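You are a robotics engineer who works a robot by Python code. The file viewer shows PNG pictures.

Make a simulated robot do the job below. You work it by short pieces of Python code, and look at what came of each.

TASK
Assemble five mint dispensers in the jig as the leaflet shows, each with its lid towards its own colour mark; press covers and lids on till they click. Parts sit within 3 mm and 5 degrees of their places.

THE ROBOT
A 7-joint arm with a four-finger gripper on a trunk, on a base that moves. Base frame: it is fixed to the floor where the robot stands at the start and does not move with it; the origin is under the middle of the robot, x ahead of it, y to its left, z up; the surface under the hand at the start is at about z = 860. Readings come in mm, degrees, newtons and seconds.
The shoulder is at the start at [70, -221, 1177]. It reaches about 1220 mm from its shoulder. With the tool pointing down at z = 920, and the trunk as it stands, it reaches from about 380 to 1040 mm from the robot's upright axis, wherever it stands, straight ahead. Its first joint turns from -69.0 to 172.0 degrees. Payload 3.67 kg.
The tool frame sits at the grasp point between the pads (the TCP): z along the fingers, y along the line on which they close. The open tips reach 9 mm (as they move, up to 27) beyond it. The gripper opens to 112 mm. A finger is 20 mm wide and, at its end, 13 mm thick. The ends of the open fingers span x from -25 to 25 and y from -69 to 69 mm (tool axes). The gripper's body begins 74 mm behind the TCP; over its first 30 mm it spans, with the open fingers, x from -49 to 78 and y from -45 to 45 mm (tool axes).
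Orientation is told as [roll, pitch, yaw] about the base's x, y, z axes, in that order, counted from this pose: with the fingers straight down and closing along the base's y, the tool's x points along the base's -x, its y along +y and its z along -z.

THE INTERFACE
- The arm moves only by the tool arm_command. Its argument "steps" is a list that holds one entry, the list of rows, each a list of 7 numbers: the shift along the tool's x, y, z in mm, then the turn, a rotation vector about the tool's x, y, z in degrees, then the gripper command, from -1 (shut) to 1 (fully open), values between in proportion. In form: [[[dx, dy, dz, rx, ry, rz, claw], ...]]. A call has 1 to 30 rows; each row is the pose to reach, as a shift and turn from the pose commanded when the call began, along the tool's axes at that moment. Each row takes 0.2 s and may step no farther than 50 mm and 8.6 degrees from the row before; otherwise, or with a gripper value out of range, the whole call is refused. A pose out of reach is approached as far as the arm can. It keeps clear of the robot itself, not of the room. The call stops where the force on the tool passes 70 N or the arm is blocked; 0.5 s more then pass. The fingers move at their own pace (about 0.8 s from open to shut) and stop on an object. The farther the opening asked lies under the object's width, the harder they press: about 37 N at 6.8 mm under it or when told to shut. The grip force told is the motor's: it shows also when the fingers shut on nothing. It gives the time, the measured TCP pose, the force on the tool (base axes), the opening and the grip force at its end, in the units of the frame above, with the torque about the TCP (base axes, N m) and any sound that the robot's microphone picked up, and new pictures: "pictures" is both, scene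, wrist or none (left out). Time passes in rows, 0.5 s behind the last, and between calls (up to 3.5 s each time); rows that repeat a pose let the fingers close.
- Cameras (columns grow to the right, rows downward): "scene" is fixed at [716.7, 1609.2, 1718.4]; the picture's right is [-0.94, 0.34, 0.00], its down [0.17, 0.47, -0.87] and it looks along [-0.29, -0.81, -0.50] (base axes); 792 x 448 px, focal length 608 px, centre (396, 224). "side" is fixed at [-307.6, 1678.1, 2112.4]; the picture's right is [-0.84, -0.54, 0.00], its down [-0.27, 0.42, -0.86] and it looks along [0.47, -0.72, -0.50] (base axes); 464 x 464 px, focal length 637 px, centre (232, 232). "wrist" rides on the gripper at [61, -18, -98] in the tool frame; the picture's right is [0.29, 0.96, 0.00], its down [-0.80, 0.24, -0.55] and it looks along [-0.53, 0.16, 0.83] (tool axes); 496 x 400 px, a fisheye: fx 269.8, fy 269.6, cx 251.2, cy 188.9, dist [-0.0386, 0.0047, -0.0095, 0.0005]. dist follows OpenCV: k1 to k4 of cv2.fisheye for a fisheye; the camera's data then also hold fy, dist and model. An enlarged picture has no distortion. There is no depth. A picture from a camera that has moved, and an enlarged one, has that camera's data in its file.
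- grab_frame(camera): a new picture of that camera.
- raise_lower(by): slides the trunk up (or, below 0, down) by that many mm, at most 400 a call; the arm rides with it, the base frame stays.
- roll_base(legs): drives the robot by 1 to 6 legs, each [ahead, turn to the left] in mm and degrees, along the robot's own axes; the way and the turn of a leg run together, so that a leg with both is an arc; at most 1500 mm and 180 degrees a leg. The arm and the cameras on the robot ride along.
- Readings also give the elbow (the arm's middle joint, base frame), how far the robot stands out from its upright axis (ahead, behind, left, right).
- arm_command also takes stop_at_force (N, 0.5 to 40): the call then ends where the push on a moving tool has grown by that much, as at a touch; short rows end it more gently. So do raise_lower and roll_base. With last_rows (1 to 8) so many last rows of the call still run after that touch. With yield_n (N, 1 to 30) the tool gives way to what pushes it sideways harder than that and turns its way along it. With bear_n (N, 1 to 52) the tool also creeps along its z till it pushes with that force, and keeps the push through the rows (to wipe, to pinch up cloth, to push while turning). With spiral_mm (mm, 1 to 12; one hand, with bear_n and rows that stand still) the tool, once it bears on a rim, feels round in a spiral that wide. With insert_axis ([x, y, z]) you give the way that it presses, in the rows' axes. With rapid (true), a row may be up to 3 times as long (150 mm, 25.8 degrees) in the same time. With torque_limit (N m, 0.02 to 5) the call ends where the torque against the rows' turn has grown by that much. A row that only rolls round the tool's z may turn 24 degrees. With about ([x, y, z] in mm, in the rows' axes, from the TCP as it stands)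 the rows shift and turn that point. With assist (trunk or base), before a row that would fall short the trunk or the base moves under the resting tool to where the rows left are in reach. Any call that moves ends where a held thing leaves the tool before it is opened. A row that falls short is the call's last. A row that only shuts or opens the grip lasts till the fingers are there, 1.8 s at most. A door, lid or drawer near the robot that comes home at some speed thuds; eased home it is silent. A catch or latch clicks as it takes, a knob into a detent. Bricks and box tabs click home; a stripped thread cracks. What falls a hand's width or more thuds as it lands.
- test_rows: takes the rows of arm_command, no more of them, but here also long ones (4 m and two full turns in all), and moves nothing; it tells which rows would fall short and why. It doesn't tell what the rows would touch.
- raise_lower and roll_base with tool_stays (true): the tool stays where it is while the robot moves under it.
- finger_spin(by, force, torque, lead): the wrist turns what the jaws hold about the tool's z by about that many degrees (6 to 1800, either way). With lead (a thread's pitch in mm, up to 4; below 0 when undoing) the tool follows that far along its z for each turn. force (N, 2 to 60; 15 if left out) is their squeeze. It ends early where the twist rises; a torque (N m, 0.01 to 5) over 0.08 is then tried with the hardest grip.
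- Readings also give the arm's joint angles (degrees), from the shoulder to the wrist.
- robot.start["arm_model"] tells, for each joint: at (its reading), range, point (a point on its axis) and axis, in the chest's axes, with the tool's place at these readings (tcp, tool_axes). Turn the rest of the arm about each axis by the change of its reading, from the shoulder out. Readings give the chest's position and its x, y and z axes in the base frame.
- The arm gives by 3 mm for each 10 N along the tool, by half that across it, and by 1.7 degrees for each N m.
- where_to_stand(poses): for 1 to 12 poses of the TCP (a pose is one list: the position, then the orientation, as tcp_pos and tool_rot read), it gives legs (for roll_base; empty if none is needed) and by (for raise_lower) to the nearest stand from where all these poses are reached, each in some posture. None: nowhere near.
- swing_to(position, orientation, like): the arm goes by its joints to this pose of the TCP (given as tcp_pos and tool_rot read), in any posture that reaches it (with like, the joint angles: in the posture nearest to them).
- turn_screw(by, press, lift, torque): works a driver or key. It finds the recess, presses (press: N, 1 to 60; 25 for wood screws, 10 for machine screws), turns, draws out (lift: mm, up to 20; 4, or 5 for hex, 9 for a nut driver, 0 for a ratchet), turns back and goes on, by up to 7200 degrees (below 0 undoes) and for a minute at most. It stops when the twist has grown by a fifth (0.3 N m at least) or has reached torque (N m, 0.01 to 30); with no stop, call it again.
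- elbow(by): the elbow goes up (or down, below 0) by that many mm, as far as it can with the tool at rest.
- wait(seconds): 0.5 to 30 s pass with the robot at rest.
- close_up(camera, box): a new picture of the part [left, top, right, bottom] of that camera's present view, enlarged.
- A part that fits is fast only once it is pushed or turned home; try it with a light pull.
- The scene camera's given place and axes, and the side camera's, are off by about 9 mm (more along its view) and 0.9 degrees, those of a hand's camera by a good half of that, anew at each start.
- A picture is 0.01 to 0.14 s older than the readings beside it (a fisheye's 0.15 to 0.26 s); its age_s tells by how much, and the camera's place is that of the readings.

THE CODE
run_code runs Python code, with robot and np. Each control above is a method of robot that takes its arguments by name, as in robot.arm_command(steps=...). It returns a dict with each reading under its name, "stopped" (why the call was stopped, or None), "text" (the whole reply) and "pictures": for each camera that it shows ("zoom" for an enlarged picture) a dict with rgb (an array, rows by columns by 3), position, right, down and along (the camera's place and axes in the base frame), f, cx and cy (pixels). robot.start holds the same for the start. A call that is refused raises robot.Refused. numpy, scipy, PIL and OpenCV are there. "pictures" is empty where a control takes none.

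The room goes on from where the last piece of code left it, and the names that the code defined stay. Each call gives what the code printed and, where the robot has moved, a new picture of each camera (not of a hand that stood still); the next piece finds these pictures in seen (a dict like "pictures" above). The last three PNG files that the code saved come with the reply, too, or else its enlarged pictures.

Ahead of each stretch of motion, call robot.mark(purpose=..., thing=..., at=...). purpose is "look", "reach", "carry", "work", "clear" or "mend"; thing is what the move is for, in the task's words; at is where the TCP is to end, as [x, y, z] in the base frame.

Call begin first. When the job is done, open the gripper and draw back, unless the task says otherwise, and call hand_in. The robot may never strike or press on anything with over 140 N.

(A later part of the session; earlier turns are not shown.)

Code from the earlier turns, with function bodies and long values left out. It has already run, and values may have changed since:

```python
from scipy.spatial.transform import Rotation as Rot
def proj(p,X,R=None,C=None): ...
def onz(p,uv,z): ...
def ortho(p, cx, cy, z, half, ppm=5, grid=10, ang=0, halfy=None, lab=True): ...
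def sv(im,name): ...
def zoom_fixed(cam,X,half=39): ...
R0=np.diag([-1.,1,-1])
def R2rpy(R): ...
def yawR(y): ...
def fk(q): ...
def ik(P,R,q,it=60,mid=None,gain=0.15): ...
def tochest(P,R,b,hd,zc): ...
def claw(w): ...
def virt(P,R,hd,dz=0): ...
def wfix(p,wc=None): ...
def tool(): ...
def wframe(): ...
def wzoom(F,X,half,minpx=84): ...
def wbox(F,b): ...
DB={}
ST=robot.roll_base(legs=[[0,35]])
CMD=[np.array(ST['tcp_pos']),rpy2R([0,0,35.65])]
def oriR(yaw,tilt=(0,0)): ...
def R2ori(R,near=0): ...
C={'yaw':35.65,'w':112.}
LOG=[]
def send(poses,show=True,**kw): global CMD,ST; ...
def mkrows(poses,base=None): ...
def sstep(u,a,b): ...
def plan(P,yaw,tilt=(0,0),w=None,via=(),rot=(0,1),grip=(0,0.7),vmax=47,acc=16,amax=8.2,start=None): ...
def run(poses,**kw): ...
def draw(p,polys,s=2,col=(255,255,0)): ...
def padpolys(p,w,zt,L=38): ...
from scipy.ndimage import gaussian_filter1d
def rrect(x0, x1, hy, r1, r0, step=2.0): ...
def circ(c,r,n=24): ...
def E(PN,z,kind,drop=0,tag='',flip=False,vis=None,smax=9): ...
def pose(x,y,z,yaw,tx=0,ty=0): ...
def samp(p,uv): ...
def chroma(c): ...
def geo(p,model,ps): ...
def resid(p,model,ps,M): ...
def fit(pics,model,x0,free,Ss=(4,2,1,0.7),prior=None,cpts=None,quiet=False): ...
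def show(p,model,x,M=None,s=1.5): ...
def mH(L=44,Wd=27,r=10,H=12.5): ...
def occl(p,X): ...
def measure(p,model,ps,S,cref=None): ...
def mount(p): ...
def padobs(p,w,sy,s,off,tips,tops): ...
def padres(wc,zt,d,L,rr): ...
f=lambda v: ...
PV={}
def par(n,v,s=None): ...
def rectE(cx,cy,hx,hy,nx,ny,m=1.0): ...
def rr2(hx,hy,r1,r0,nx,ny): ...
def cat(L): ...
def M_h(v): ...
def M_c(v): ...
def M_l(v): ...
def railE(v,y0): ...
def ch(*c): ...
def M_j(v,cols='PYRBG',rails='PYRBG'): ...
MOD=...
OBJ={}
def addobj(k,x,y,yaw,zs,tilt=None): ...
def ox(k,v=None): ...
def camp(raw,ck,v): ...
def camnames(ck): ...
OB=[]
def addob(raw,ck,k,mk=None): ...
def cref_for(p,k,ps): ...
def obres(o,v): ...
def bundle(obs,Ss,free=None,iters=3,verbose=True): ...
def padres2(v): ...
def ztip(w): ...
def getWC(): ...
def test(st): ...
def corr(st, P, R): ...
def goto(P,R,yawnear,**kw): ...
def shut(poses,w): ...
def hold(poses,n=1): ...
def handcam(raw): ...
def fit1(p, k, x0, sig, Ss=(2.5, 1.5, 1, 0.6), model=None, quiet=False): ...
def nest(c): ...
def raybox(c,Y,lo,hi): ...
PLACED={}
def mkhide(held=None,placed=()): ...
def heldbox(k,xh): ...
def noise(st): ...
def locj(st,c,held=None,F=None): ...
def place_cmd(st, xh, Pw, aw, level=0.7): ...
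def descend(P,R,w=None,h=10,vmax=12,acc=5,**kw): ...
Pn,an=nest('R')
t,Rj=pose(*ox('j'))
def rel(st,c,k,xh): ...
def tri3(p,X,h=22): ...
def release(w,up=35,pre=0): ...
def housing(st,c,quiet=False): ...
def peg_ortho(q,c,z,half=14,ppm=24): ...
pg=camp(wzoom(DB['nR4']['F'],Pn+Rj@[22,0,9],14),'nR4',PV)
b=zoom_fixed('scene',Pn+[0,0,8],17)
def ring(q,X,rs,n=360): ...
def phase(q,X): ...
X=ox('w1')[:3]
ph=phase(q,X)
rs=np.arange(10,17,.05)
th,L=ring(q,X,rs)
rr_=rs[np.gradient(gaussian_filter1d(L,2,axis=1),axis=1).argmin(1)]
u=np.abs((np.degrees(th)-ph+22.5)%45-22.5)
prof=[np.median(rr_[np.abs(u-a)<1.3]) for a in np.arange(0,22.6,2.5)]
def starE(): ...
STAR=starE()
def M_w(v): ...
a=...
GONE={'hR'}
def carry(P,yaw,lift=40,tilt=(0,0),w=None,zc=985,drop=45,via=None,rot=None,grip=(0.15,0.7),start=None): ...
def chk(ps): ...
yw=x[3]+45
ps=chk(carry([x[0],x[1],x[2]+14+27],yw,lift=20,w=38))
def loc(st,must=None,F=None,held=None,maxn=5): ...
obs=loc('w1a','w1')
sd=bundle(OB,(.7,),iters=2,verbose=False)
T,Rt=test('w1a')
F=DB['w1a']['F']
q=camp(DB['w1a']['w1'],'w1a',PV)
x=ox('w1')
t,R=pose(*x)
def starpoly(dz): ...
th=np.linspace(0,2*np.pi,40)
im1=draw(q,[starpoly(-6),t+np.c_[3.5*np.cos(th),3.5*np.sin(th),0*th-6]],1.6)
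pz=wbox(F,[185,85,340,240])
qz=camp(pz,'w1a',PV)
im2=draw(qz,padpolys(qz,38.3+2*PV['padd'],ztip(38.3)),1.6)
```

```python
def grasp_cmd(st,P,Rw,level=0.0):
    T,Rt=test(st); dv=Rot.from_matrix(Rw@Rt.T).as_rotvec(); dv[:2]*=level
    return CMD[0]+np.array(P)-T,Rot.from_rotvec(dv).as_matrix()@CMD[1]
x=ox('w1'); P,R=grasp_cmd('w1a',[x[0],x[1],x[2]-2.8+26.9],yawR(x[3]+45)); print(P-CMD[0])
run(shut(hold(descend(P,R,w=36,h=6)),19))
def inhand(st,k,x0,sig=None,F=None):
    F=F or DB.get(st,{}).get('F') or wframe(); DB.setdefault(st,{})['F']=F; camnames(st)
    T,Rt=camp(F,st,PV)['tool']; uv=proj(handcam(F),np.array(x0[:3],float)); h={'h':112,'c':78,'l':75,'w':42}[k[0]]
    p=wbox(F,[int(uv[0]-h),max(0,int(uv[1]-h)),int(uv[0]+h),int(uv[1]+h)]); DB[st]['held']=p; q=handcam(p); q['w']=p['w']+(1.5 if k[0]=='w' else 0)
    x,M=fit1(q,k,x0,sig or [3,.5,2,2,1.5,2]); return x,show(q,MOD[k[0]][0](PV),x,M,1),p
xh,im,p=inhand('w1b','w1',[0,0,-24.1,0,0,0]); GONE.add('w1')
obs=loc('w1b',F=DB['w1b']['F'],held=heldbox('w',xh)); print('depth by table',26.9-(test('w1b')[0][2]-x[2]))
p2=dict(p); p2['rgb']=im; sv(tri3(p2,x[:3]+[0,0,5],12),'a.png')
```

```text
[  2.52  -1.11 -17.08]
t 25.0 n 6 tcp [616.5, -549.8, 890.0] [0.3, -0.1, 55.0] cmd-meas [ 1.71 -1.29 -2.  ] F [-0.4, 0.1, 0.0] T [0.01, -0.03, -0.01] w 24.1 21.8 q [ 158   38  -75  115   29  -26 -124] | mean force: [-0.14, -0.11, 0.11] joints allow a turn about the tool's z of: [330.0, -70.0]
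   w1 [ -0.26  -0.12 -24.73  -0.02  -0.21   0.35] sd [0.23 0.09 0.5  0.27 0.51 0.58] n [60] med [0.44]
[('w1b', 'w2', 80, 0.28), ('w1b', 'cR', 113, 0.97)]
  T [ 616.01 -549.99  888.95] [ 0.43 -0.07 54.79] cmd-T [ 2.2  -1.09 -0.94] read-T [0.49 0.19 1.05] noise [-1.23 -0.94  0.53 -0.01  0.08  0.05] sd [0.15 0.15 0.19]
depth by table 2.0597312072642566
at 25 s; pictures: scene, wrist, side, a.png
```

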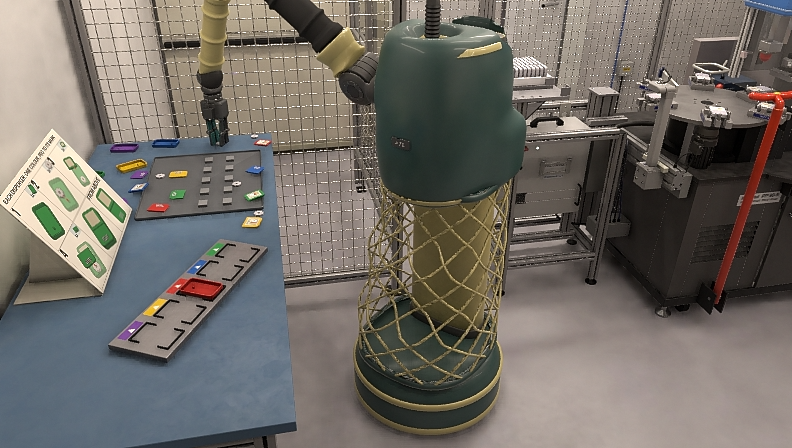

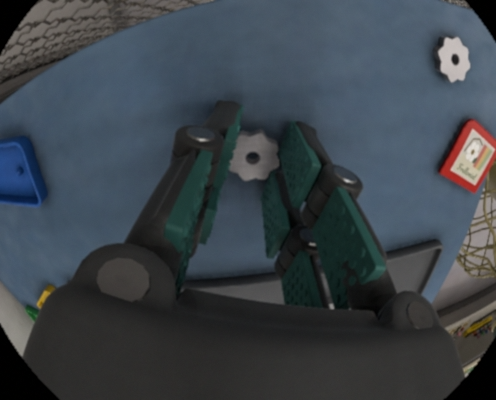

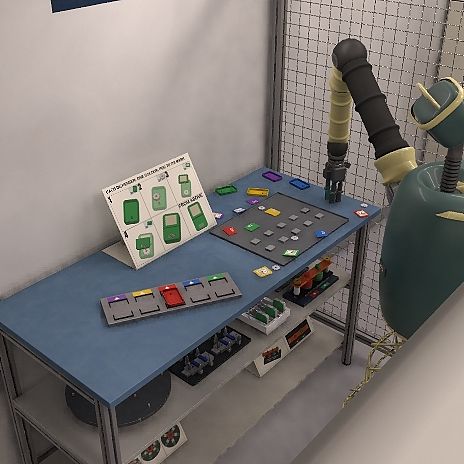

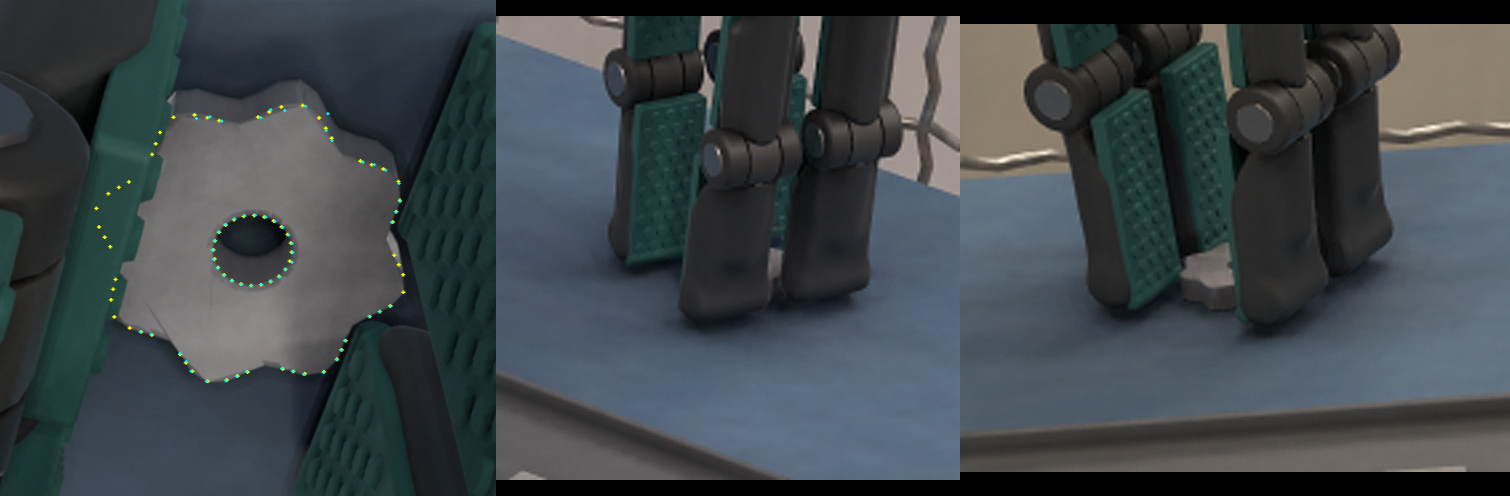

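```python
Pn,an=nest('R'); Rj=pose(0,0,0,an)[1]
qs=camp(DB['nR4']['sd'],'side',PV); pg=camp(DB['nR4']['pg'] if False else DB['nR4']['pg'],'side',{**PV,**{f'side{i}':0 for i in range(6)}})
Xw=Pn+Rj@[20.85,-0.25,9]
for z in(8,9,10): print(z,Rj.T@(onz(qs,np.array([214.,188.5]),Pn[2]+z)-Pn))
xs,M=fit1(qs,'hR',[*Pn[:2],Pn[2]+12,an,0,0],[2,2,0,2,0,0],model=[E(rr2(PV['hL'],PV['hW'],PV['hr'],PV['hr'],24,14),0,'col',vis='away')]); print(Rj.T@(xs[:3]-Pn))
PEGX=21.0; HOUS={'R':np.array([-0.15,-0.4,0.23])}
def onhous(c,xl,z):
    Pn,an=nest(c); h=HOUS[c]; Rj=pose(0,0,0,an)[1]; return Pn+Rj@[h[0],h[1],z]+pose(0,0,0,an+h[2])[1]@[xl,0,0],an+h[2]
Pp,ap=onhous('R',PEGX,12)
ps=chk(carry(Pp+[-1.2,1.2,7+27-1],an+180,lift=40))
robot.mark(purpose='carry',thing='wheel',at=list(map(float,Pp+[0,0,27])))
run(ps)
xh,im,p=inhand('wR1','w1',xh,[.4,.3,.6,2,1.5,2])
obs=locj('wR1','R',heldbox('w',xh),DB['wR1']['F']); rel('wR1','R','w1',xh)
p2=dict(p); p2['rgb']=im; sv(tri3(p2,Pp,14),'a.png')
```

```text
8 [21.19 -0.59  8.  ]
9 [19.84 -0.25  9.  ]
10 [18.5   0.09 10.  ]
   hR [750.62 377.89 886.34 -36.41   0.     0.  ] sd [0.09 0.07 0.   0.08 0.   0.  ] n [33] med [0.07]
[-0.81 -0.33 12.  ]
t 30.3 n 25 tcp [765.3, 368.9, 920.7] [0.2, -0.2, 143.4] cmd-meas [ 1.53 -2.69 -1.36] F [0.1, -1.0, -0.5] T [0.0, 0.0, -0.03] w 24.1 21.4 q [ 129  -13   -6   88   19  -43 -116] | joints allow a turn about the tool's z of: [30.0, -110.0]
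   w1 [ -0.52  -0.04 -23.85   0.43   2.14   3.52] sd [0.18 0.08 0.39 0.27 0.54 0.46] n [57] med [2.09]
[('wR1', 'j', 370, 0.22), ('wR1', 'j', 187, 0.2), ('wR1', 'j', 50, 0.18)]
  T [764.82 369.03 920.51] [  0.26  -0.31 143.27] cmd-T [ 2.01 -2.82 -1.17] read-T [ 0.48 -0.13  0.19] noise [-0.35 -0.08 -1.   -0.03  0.01  0.01]
  in nest frame [  16.27    0.93   22.32    2.43    3.19 -179.68]
at 30 s; pictures: scene, wrist, side, a.png
```

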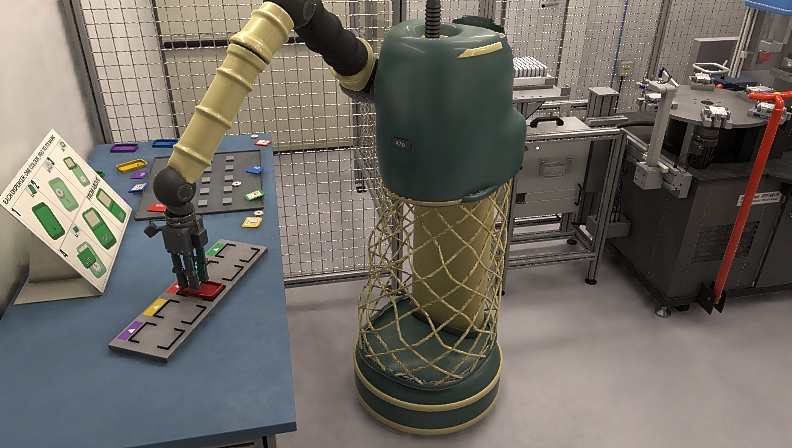

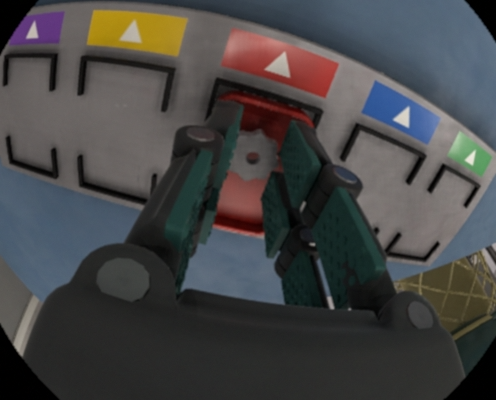

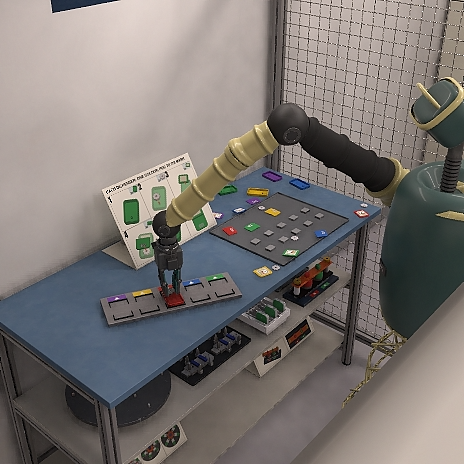

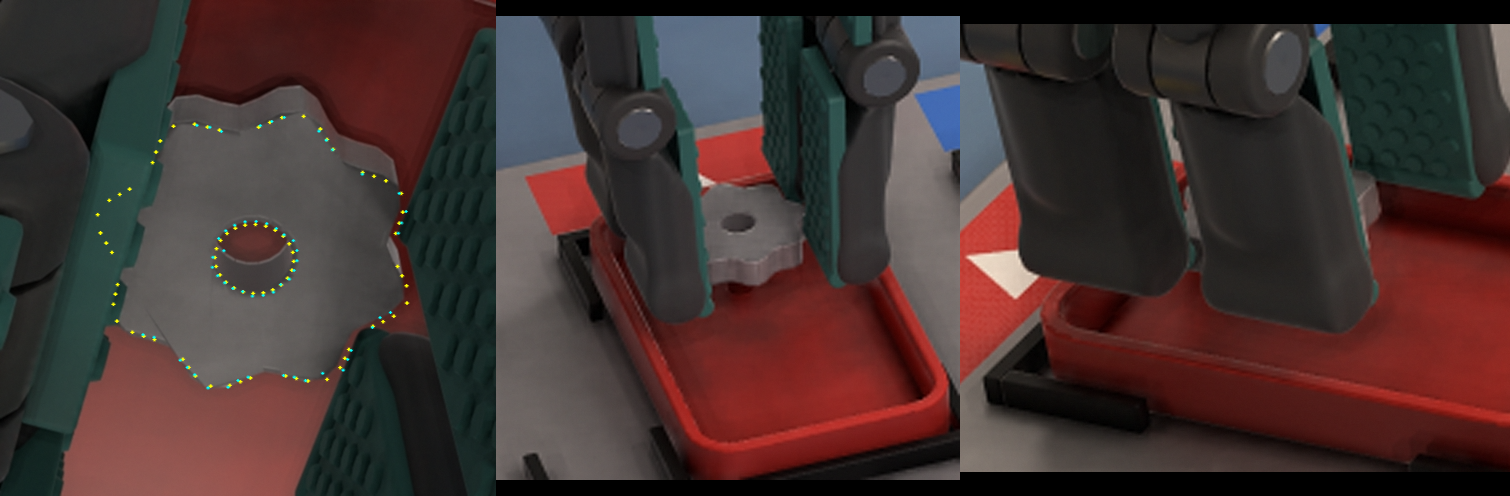

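```python
OFF=np.array([1.8,-1.6,-1.0])
xh=np.array([-0.15,-0.08,-24.75,0,0,0]); im0=show(handcam(p),M_w(PV),xh,None,1)
T,Rt=test('wR1'); Pp,ap=onhous('R',PEGX,12)
P=CMD[0]+(Pp+[0,0,0.3+26.95])-np.r_[(T+Rt@R0@(xh[:3]-[0,0,6]))[:2],T[2]]; print(P-CMD[0])
run(hold(descend(P,CMD[1],h=3,vmax=4,acc=3)))
F=wframe(); obs=locj('wR2','R',heldbox('w',xh),F); e=rel('wR2','R','w1',xh)
p=wbox(F,[222,125,286,189]); q=camp(p,'wR2',PV); th=np.linspace(0,2*np.pi,40); Pk,_=onhous('R',PEGX,8.7)
im=draw(q,[Pk+np.c_[1.4*np.cos(th),1.4*np.sin(th),0*th]],1)
sv(im0,'b.png'); p2=dict(p); p2['rgb']=im; sv(tri3(p2,Pp,14),'a.png')
```

```text
[ 3.26 -3.99 -6.92]
t 31.3 n 5 tcp [769.5, 363.7, 915.5] [0.1, -0.1, 143.4] cmd-meas [ 0.59 -1.48 -3.07] F [0.0, 0.2, 2.3] T [0.0, -0.06, 0.04] w 24.1 21.5 q [ 129  -12   -6   88   19  -43 -116] | joints allow a turn about the tool's z of: [40.0, -110.0]
[('wR2', 'j', 345, 0.22), ('wR2', 'j', 174, 0.2), ('wR2', 'j', 48, 0.17)]
  T [769.06 364.04 914.92] [  0.25  -0.18 143.28] cmd-T [ 1.02 -1.82 -2.49] read-T [ 0.44 -0.34  0.58] noise [-1.58  0.26  0.85 -0.01  0.07 -0.04]
  in nest frame [ 22.33  -0.51  15.83   0.25  -0.18 179.81]
at 31 s; pictures: scene, wrist, side, b.png, a.png
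```

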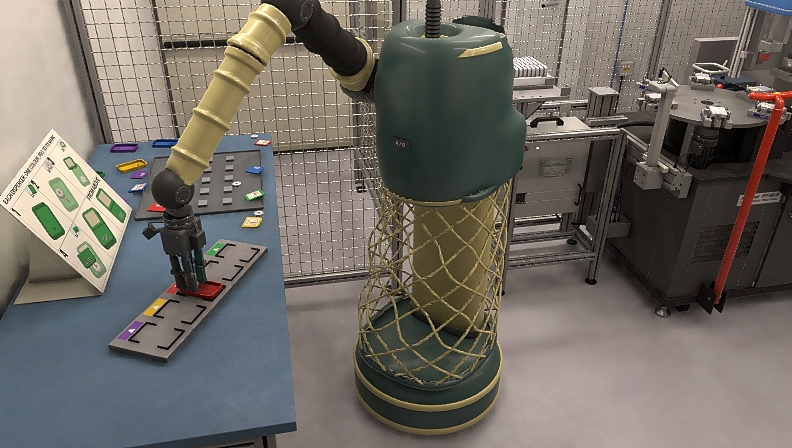

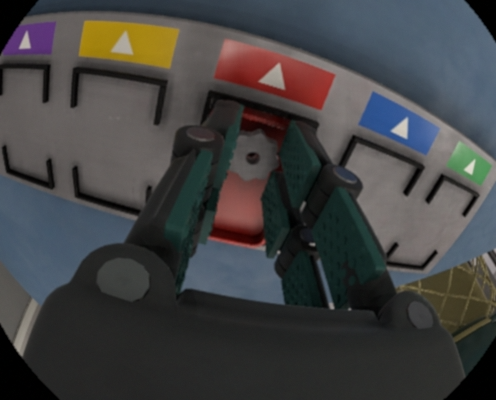

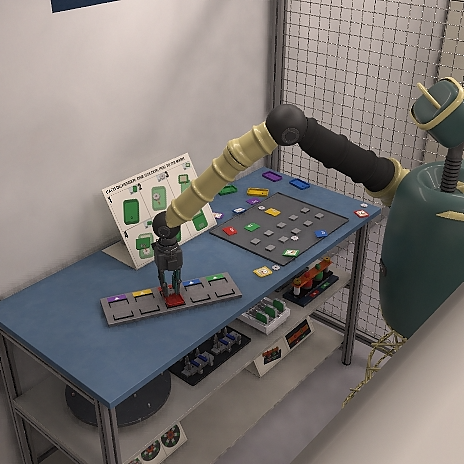

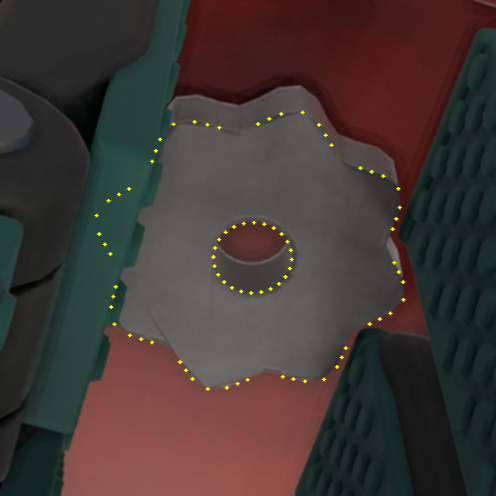

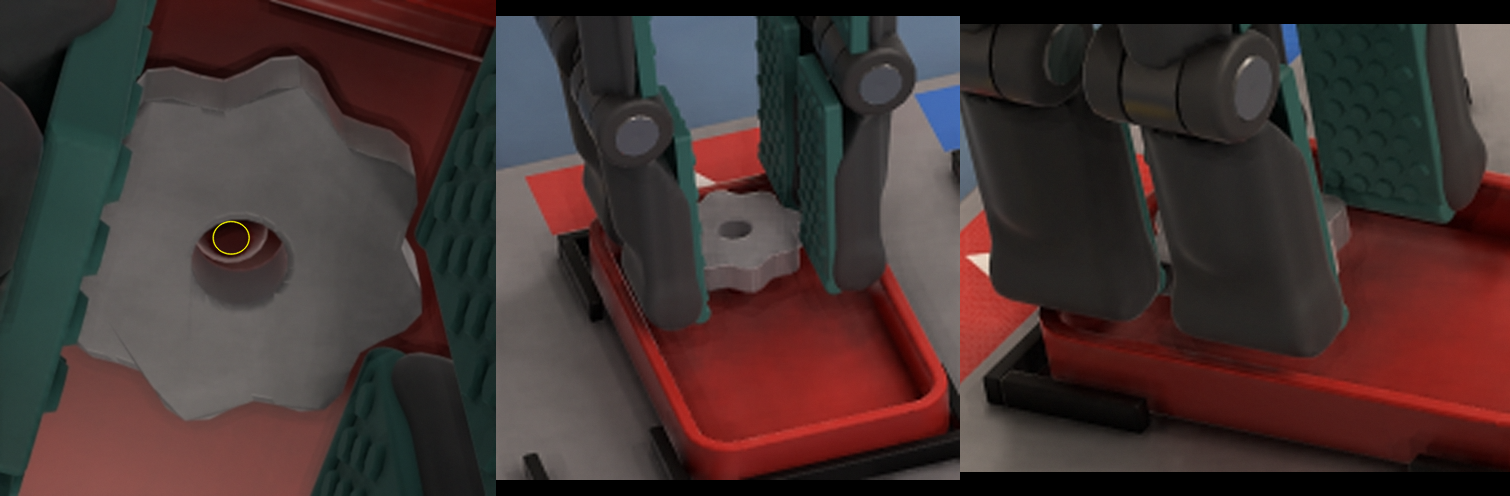

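```python
def fixedloc(cam,X,h):
    # enlarged picture of a fixed camera, shifted so that the jig fits
    q=camp(zoom_fixed(cam,X,h),cam,PV); return q
T,Rt=test('wR2'); ims=[]
t,Rh=pose(*Pp,ap); Hc,_=onhous('R',0,12); rim=rr2(43.8,27,9.85,9.85,2,2)[0]; rim=rim[np.argsort(np.arctan2(rim[:,1],rim[:,0]))]; rim=np.r_[rim,rim[:1]]
for cam in('side','scene'):
    q=fixedloc(cam,Pp,13); q['tool']=(T,Rt)
    polys=padpolys(q,24.1+.8,26.95,20)+[Hc+np.c_[rim,np.zeros(len(rim))]@Rh.T,T+(np.c_[3.5*np.cos(th),3.5*np.sin(th),0*th]+xh[:3])@(Rt@R0).T]
    im=draw(q,polys,1.7); ims.append(im[:760,:790] if cam=='side' else im[:760,280:1070])
sv(np.hstack(ims),'a.png'); print(LOG[-1])
```

```text
clock: 31.3
tcp_pos: [769.5, 363.7, 915.5]
tool_rot: [0.1, -0.1, 143.4]
force: [0.0, 0.2, 2.3]
ft_torque: [0.0, -0.06, 0.04]
grip_width: 24.1
grasp_force: 21.5
joint angles: [128.6, -12.3, -6.0, 87.7, 18.6, -42.6, -115.8]
elbow: [466.7, 197.3, 1468.4]
joints allow a turn about the tool's z of: [40.0, -110.0]
trunk travel left (down, up): [-626.0, 214.0]
robot x, y, heading: [2.8, -2.4, 35.4]
stands out: [899.0, 280.0, 300.0, 301.0]
chest position: [-0.1, -0.8, 1178.6]
chest axes: [[0.8133, 0.5819, 0.0002], [-0.5819, 0.8133, 0.0001], [-0.0001, -0.0002, 1.0]]
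at 31 s; pictures: a.png
```

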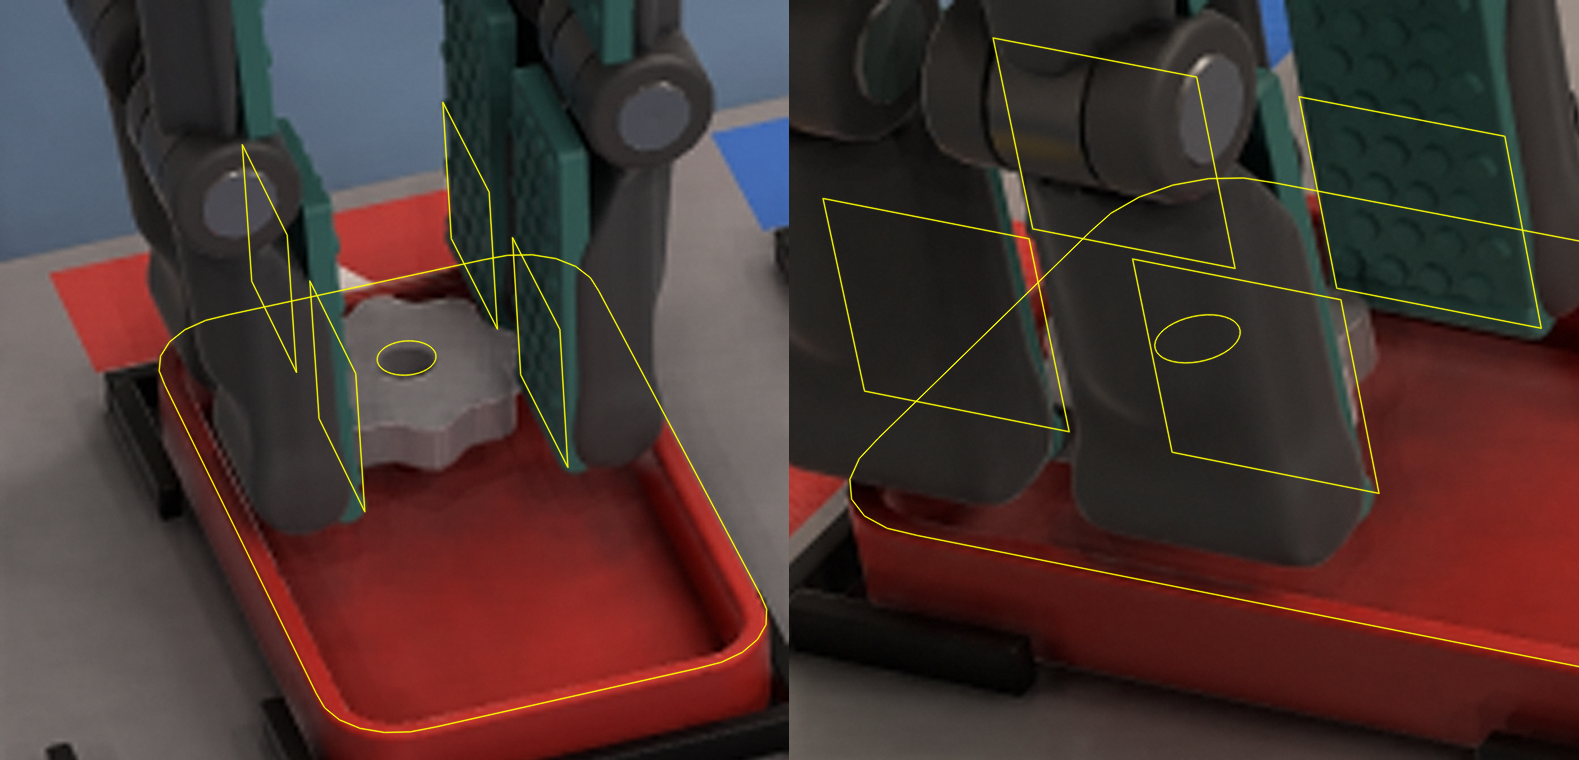

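```python
def nudge(d,n=2,w=None):
    P=CMD[0]+np.array(d); w=w or C['w']
    return [(CMD[0]+np.array(d)*[.6,.6,1],CMD[1],w,C['yaw'])]+[(P,CMD[1],w,C['yaw'])]*(n+1)
def wheel_look(st,c,xh):
    F=wframe(); locj(st,c,heldbox('w',xh),F); e=rel(st,c,'w1',xh)
    p=wbox(F,[222,125,286,189]); q=camp(p,st,PV); Pk,_=onhous(c,PEGX,8.7); Pn,an=nest(c); Rj=pose(0,0,0,an)[1]
    T,Rt=test(st); d=Pk-(T+Rt@R0@(xh[:3]-[0,0,6])); print('  peg - hole',Rj.T@d)
    p2=dict(p); p2['rgb']=draw(q,[Pk+np.c_[1.4*np.cos(th),1.4*np.sin(th),0*th]],1); return d,p2
run(nudge(Rj@[-1.3,0.2,0.7]))
d,p2=wheel_look('wR3','R',xh); sv(tri3(p2,Pp,14),'a.png')
```

```text
t 32.4 n 4 tcp [768.0, 363.8, 915.2] [0.1, -0.1, 143.4] cmd-meas [ 1.16 -0.64 -2.07] F [0.0, -0.5, 0.3] T [-0.02, -0.01, -0.03] w 24.1 21.3 q [ 129  -12   -6   88   19  -43 -116] | mean force: [0.64, -0.1, 1.2] joints allow a turn about the tool's z of: [40.0, -110.0]
[('wR3', 'j', 346, 0.21), ('wR3', 'j', 173, 0.2), ('wR3', 'j', 48, 0.17)]
  T [767.83 364.61 914.5 ] [  0.24  -0.15 143.24] cmd-T [ 1.33 -1.45 -1.38] read-T [ 0.17 -0.81  0.7 ] noise [-0.77 -0.3   0.46  0.03 -0.02  0.08]
  in nest frame [ 21.01  -0.77  15.41   0.24  -0.15 179.77]
  peg - hole [-0.15  0.48 -0.71]
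at 32 s; pictures: scene, wrist, side, a.png
```

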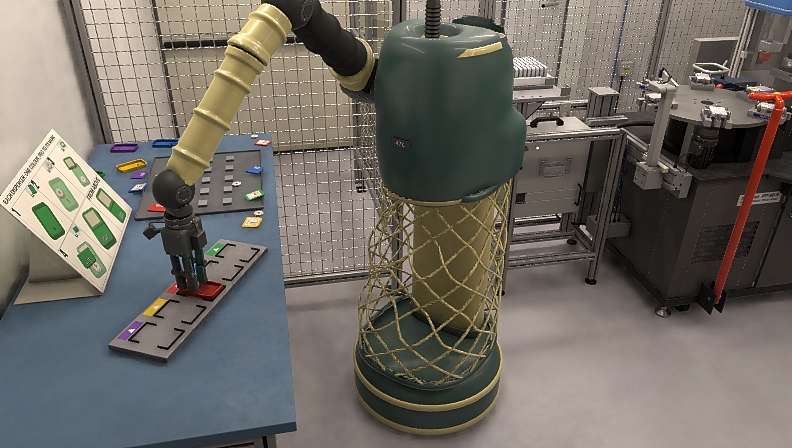

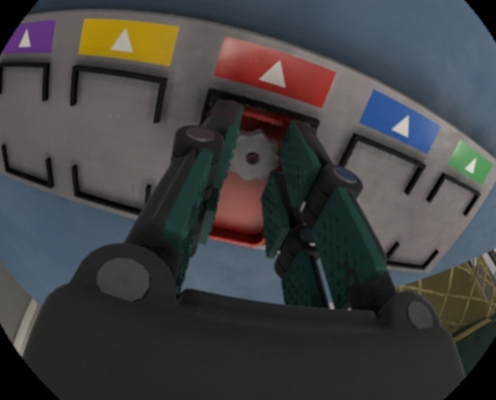

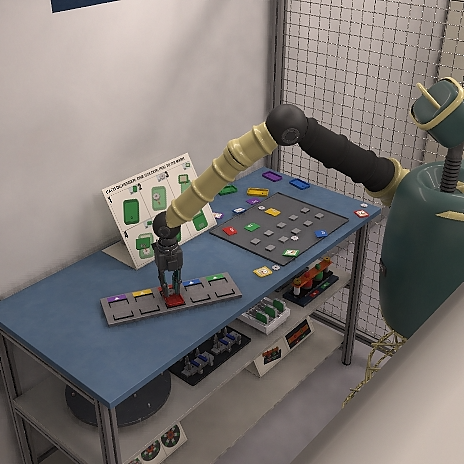

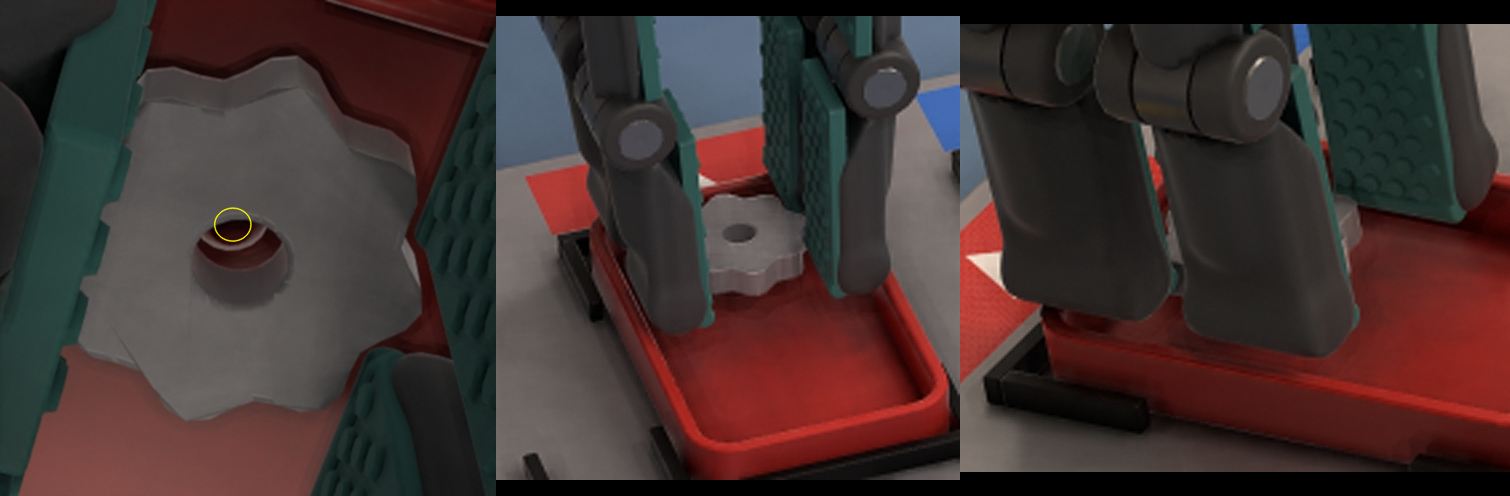

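```python
robot.mark(purpose='clear',thing='wheel',at=list(map(float,CMD[0]+[0,0,30])))
run(release(33,30))
def wheel_check(st,c):
    F=wframe(); locj(st,c,None,F); Pk,ap=onhous(c,PEGX,8.5); p=wzoom(F,Pk,24); q=camp(p,st,PV)
    x,M=fit1(q,'w1',[*Pk,phase(q,Pk),0,0],[1,1,2,5,3,3]); Pn,an=nest(c); print('  wheel in nest',pose(0,0,0,an)[1].T@(x[:3]-Pn))
    return p
p=wheel_check('wR4','R'); sv(tri3(p,Pp,14),'a.png')
```

```text
t 34.2 n 5 tcp [766.8, 365.4, 945.3] [0.2, -0.2, 143.4] cmd-meas [ 2.36 -2.24 -2.17] F [-0.4, 0.5, -0.1] T [0.0, -0.02, -0.01] w 32.8 0.0 q [ 131  -13   -6   88   19  -45 -116] | joints allow a turn about the tool's z of: [30.0, -110.0]
[('wR4', 'j', 367, 0.23), ('wR4', 'j', 212, 0.19), ('wR4', 'j', 46, 0.13)]
  T [767.3  366.01 944.32] [  0.25  -0.2  143.24] cmd-T [ 1.86 -2.86 -1.19] read-T [-0.5  -0.61  0.98] noise [-0.63 -0.43 -0.57  0.03 -0.02  0.03]
   w1 [768.7  366.16 883.57   8.13  -0.7   -0.61] sd [0.2  0.06 0.54 0.25 0.62 0.68] n [69] med [0.39]
  wheel in nest [20.7   1.    9.23]
at 34 s; pictures: scene, wrist, side, a.png
```

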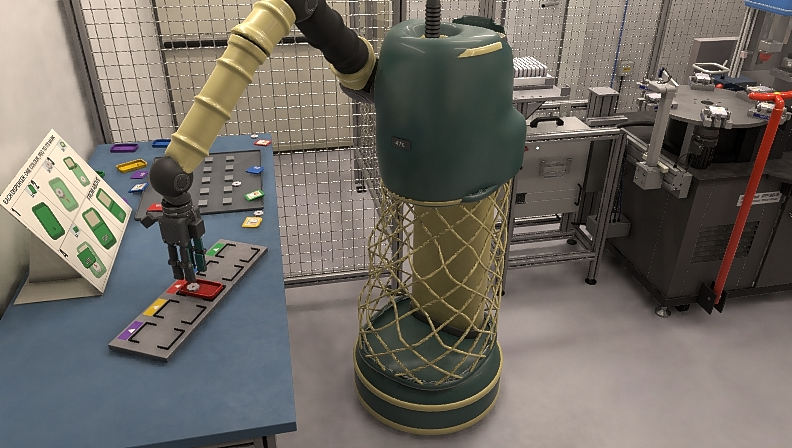

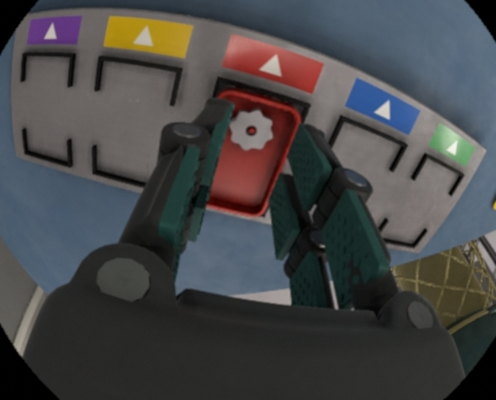

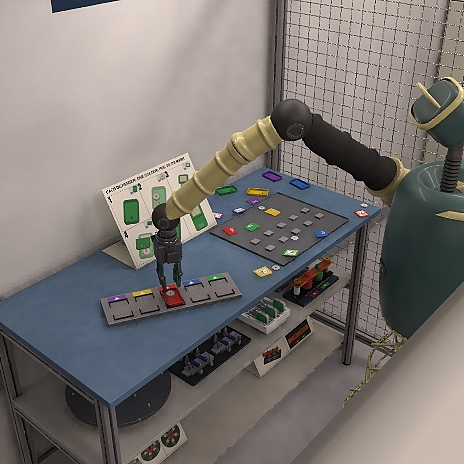

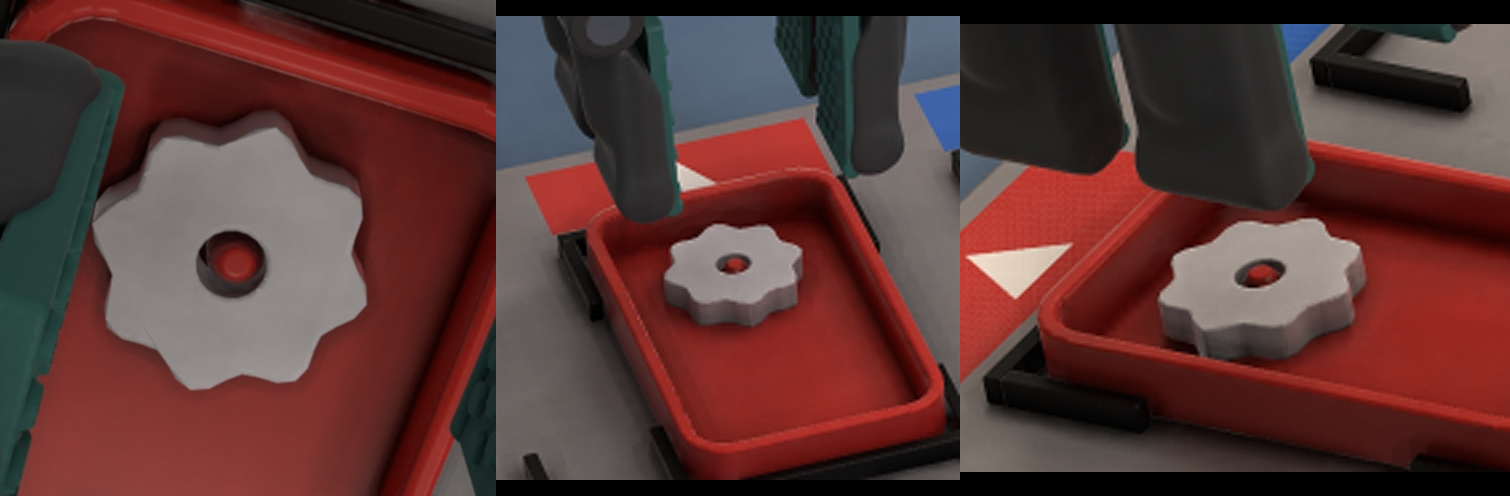

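```python
def housing(st,c):
    Pn,an=nest(c); Rj=pose(0,0,0,an)[1]; p=wzoom(DB[st]['F'],Pn+[0,0,12],56); q=camp(p,st,PV)
    x,M=fit1(q,'h'+c,[*Pn[:2],Pn[2]+12.05,an,0,0],[2,2,1.0,2,.3,.3],model=[E(rr2(PV['hL'],PV['hW'],PV['hr'],PV['hr'],24,14),0,'col',vis='away')])
    h=np.r_[(Rj.T@(x[:3]-Pn))[:2],x[3]-an]; print('  housing',c,h,'top',x[2]-Pn[2]); return h,q
h,q=housing('wR4','R'); HOUS['R']=h
sv(ortho(q,*Pn[:2],Pn[2]+12,56,7,5,ang=an,halfy=40),'a.png')
x=ox('cR'); yw=x[3]+180
ps=chk(carry(np.array([x[0],x[1],x[2]+14+24])+OFF,yw,lift=20,w=67))
robot.mark(purpose='reach',thing='red cover',at=[float(x[0]),float(x[1]),float(x[2]+23)])
run(ps)
obs=loc('cRa','cR'); print(ox('cR'))
x1,M=fit1(camp(DB['cRa']['cR'],'cRa',PV),'cR',ox('cR'),[2,2,2,2,2,2])
sv(np.hstack([show(camp(o['raw'],o['ck'],PV),o['fn'](PV),ox(o['k']),o['M'],1.5) for o in obs[:2]]),'b.png')
```

```text
hR [751.9  378.09 886.97 -36.52   0.04   0.06] sd [0.31 0.06 0.45 0.17 0.26 0.24] n [21] med [0.04]
  housing R [0.1  0.59 0.02] top 12.629952840043188
t 39.3 n 25 tcp [469.1, -505.8, 903.8] [0.1, 0.2, 53.8] cmd-meas [ 0.17 -2.93 -2.71] F [-0.6, 0.0, -0.1] T [0.0, 0.02, 0.01] w 66.2 0.0 q [ 170   34  -86  133   33  -15 -137] | joints allow a turn about the tool's z of: [350.0, -30.0]
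[('cRa', 'cR', 114, 0.26), ('cRa', 'w2', 80, 0.32)]
  T [ 469.85 -507.7   904.53] [ 0.13  0.09 53.67] cmd-T [-0.57 -1.03 -3.44] read-T [-0.75  1.9  -0.73] noise [ 1.18 -0.12  1.48  0.03 -0.04 -0.07] sd [0.17 0.16 0.1 ]
[ 467.47 -507.14  864.09 -126.38    0.      0.  ]
   cR [ 467.42 -507.29  864.51 -126.45   -0.78    0.  ] sd [0.05 0.08 0.21 0.15 0.37 0.32] n [114] med [0.21]
at 39 s; pictures: scene, wrist, side, a.png, b.png
```

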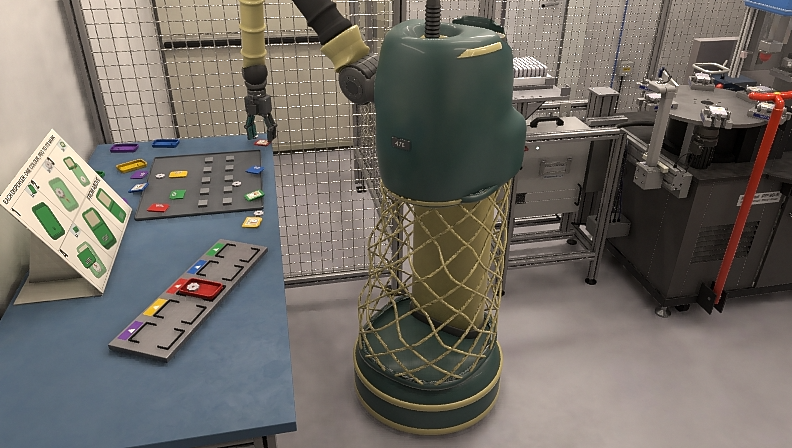

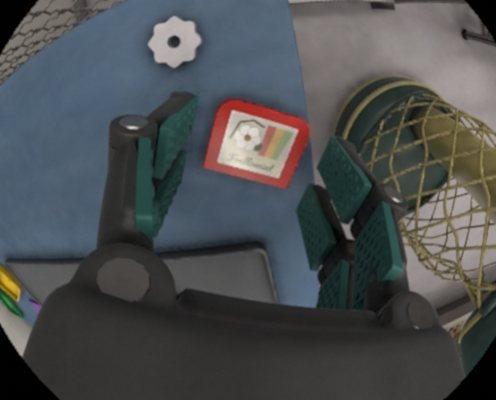

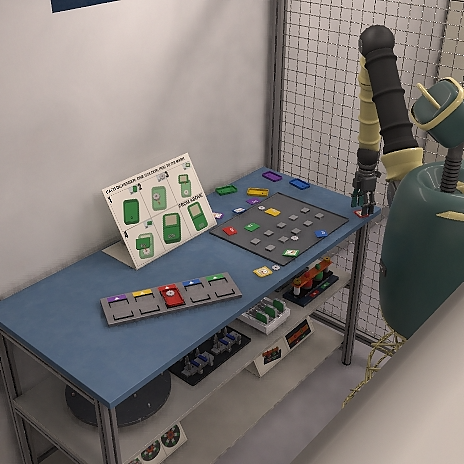

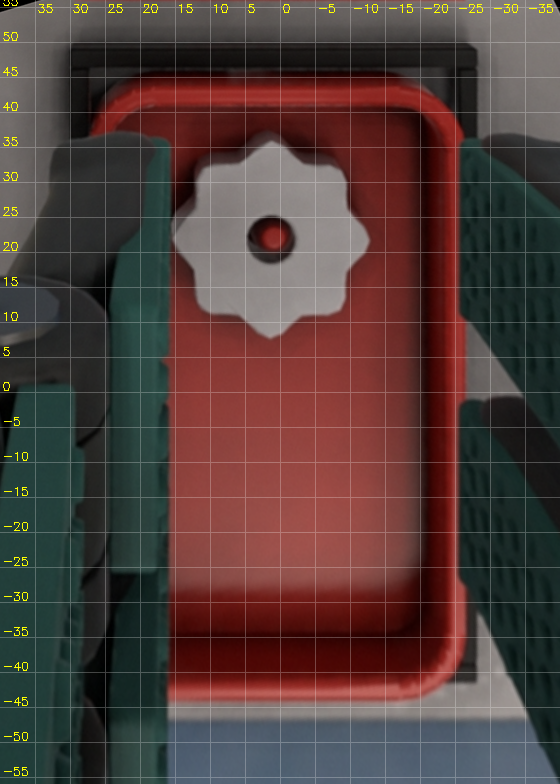

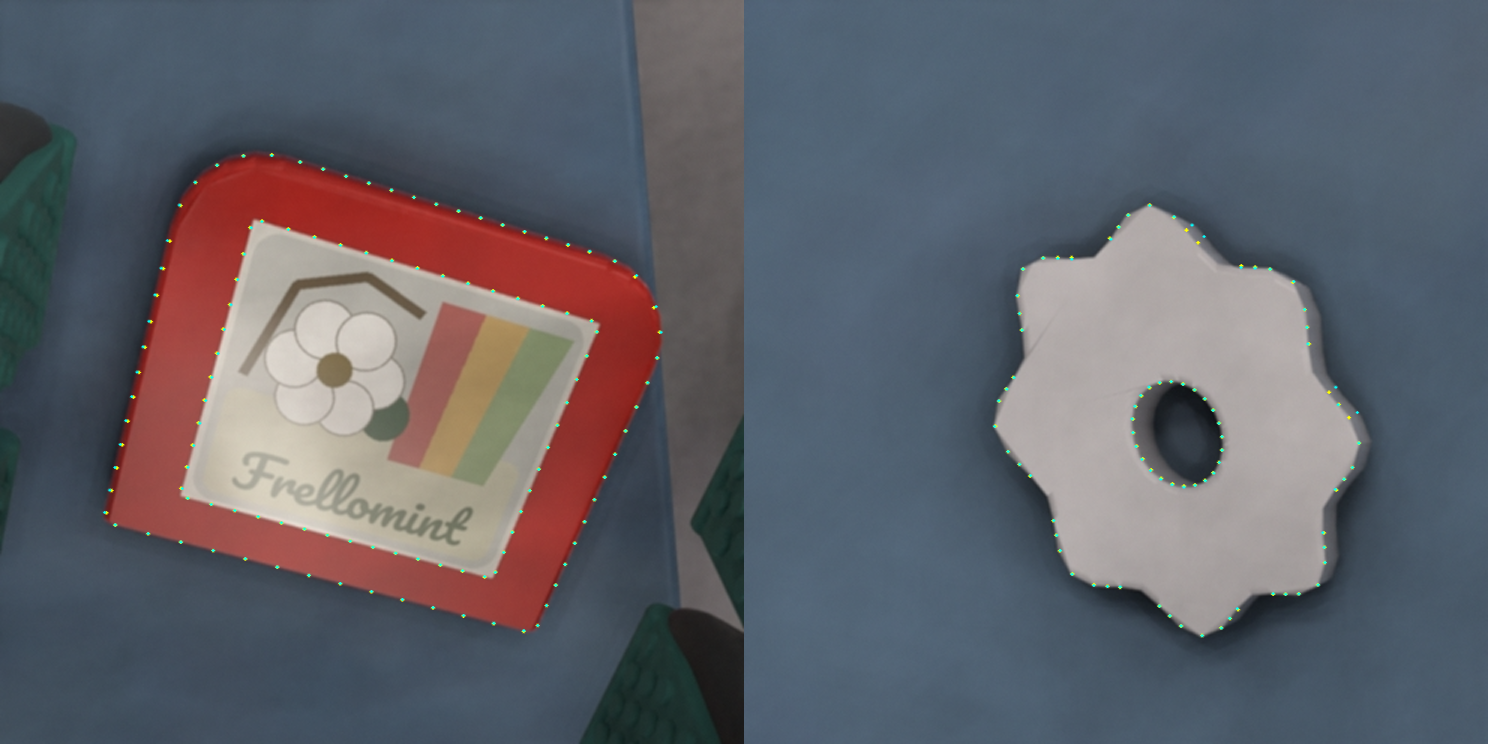

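```python
x=ox('cR'); Pg=np.array([x[0],x[1],x[2]-2.8+25.7]); Rg=yawR(x[3]+180)
P,R=grasp_cmd('cRa',Pg,Rg); P[2]+=1.0; print(P-CMD[0])
run(hold(descend(P,R,w=64,h=6)))
obs=loc('cRb','cR'); T,Rt=test('cRb'); print('miss',Pg-T)
```

```text
[ -2.37   0.56 -16.54]
t 40.4 n 5 tcp [464.9, -505.8, 886.4] [0.1, 0.2, 53.8] cmd-meas [ 2.   -2.37 -1.86] F [-0.2, -0.9, 0.5] T [0.01, 0.0, 0.01] w 64.1 0.0 q [ 170   36  -86  133   37  -13 -142] | joints allow a turn about the tool's z of: [350.0, -30.0]
[('cRb', 'cR', 114, 0.27), ('cRb', 'w2', 80, 0.26)]
  T [ 465.71 -507.13  886.79] [ 0.2   0.08 53.68] cmd-T [ 1.19 -1.04 -2.25] read-T [-0.81  1.33 -0.39] noise [-0.76 -0.43  1.92  0.05  0.02 -0.11] sd [0.15 0.14 0.09]
miss [ 1.76 -0.01  0.19]
at 40 s; pictures: scene, wrist, side, 224_zoom.png, 225_zoom.png
```

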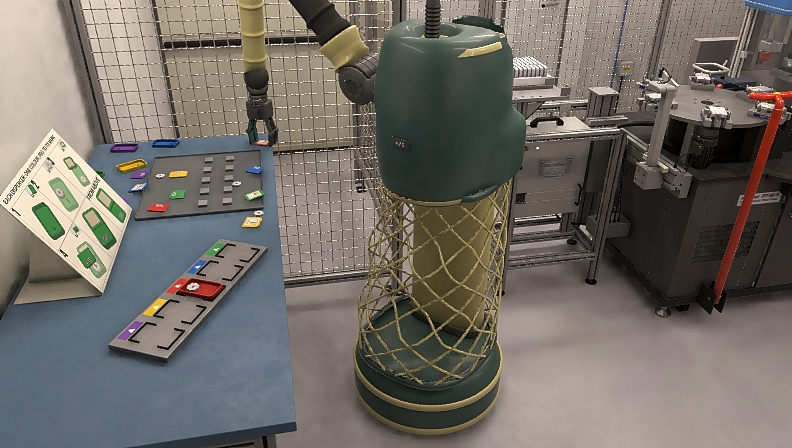

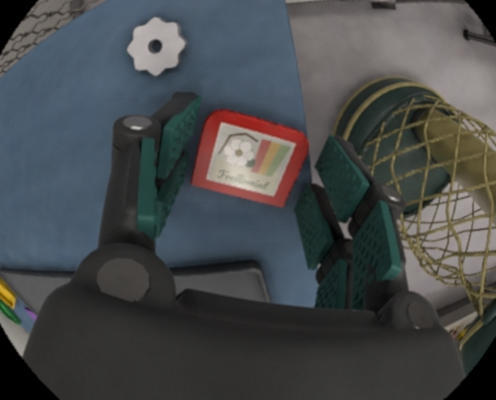

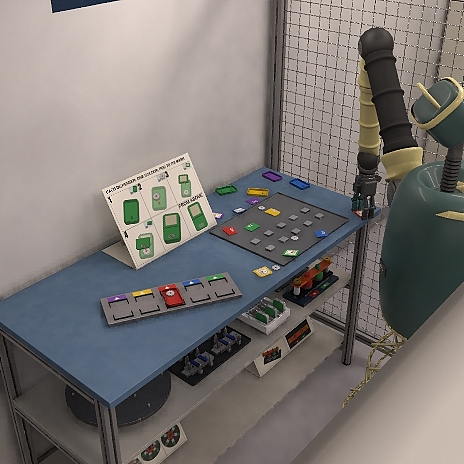

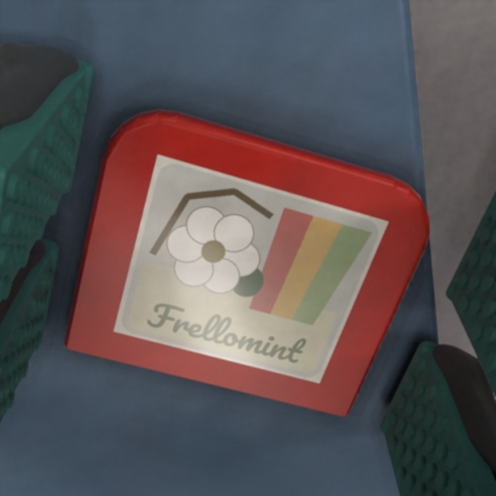

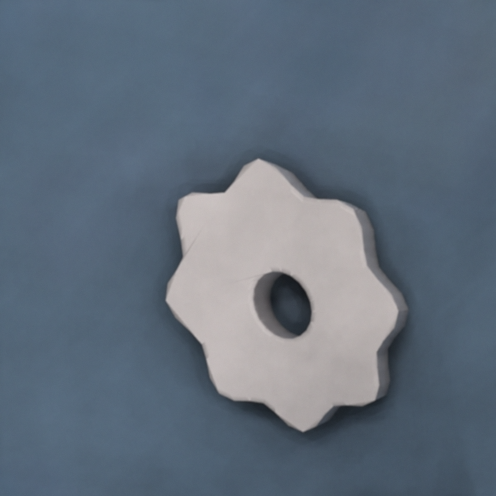

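```python
def close(w): return [(CMD[0],CMD[1],w,C['yaw'])]
run(close(48)); GONE.add('cR')
xh,im,p=inhand('cRc','cR',[1,0,-22.7,180,0,0])
p2=dict(p); p2['rgb']=im; sv(tri3(p2,x[:3]+[0,0,5],14),'a.png')
```

```text
t 41.3 n 1 tcp [465.7, -507.9, 887.0] [0.1, 0.2, 53.8] cmd-meas [ 1.2  -0.27 -2.46] F [1.5, 0.6, 0.5] T [-0.01, -0.07, 0.01] w 54.0 28.8 q [ 170   36  -86  133   37  -13 -142] | mean force: [-0.04, -0.14, 0.37] joints allow a turn about the tool's z of: [350.0, -30.0]
   cR [  1.34  -0.07 -21.52 179.96  -0.25  -0.09] sd [0.1  0.05 0.23 0.19 0.41 0.29] n [88] med [0.18]
at 41 s; pictures: scene, wrist, side, a.png
```

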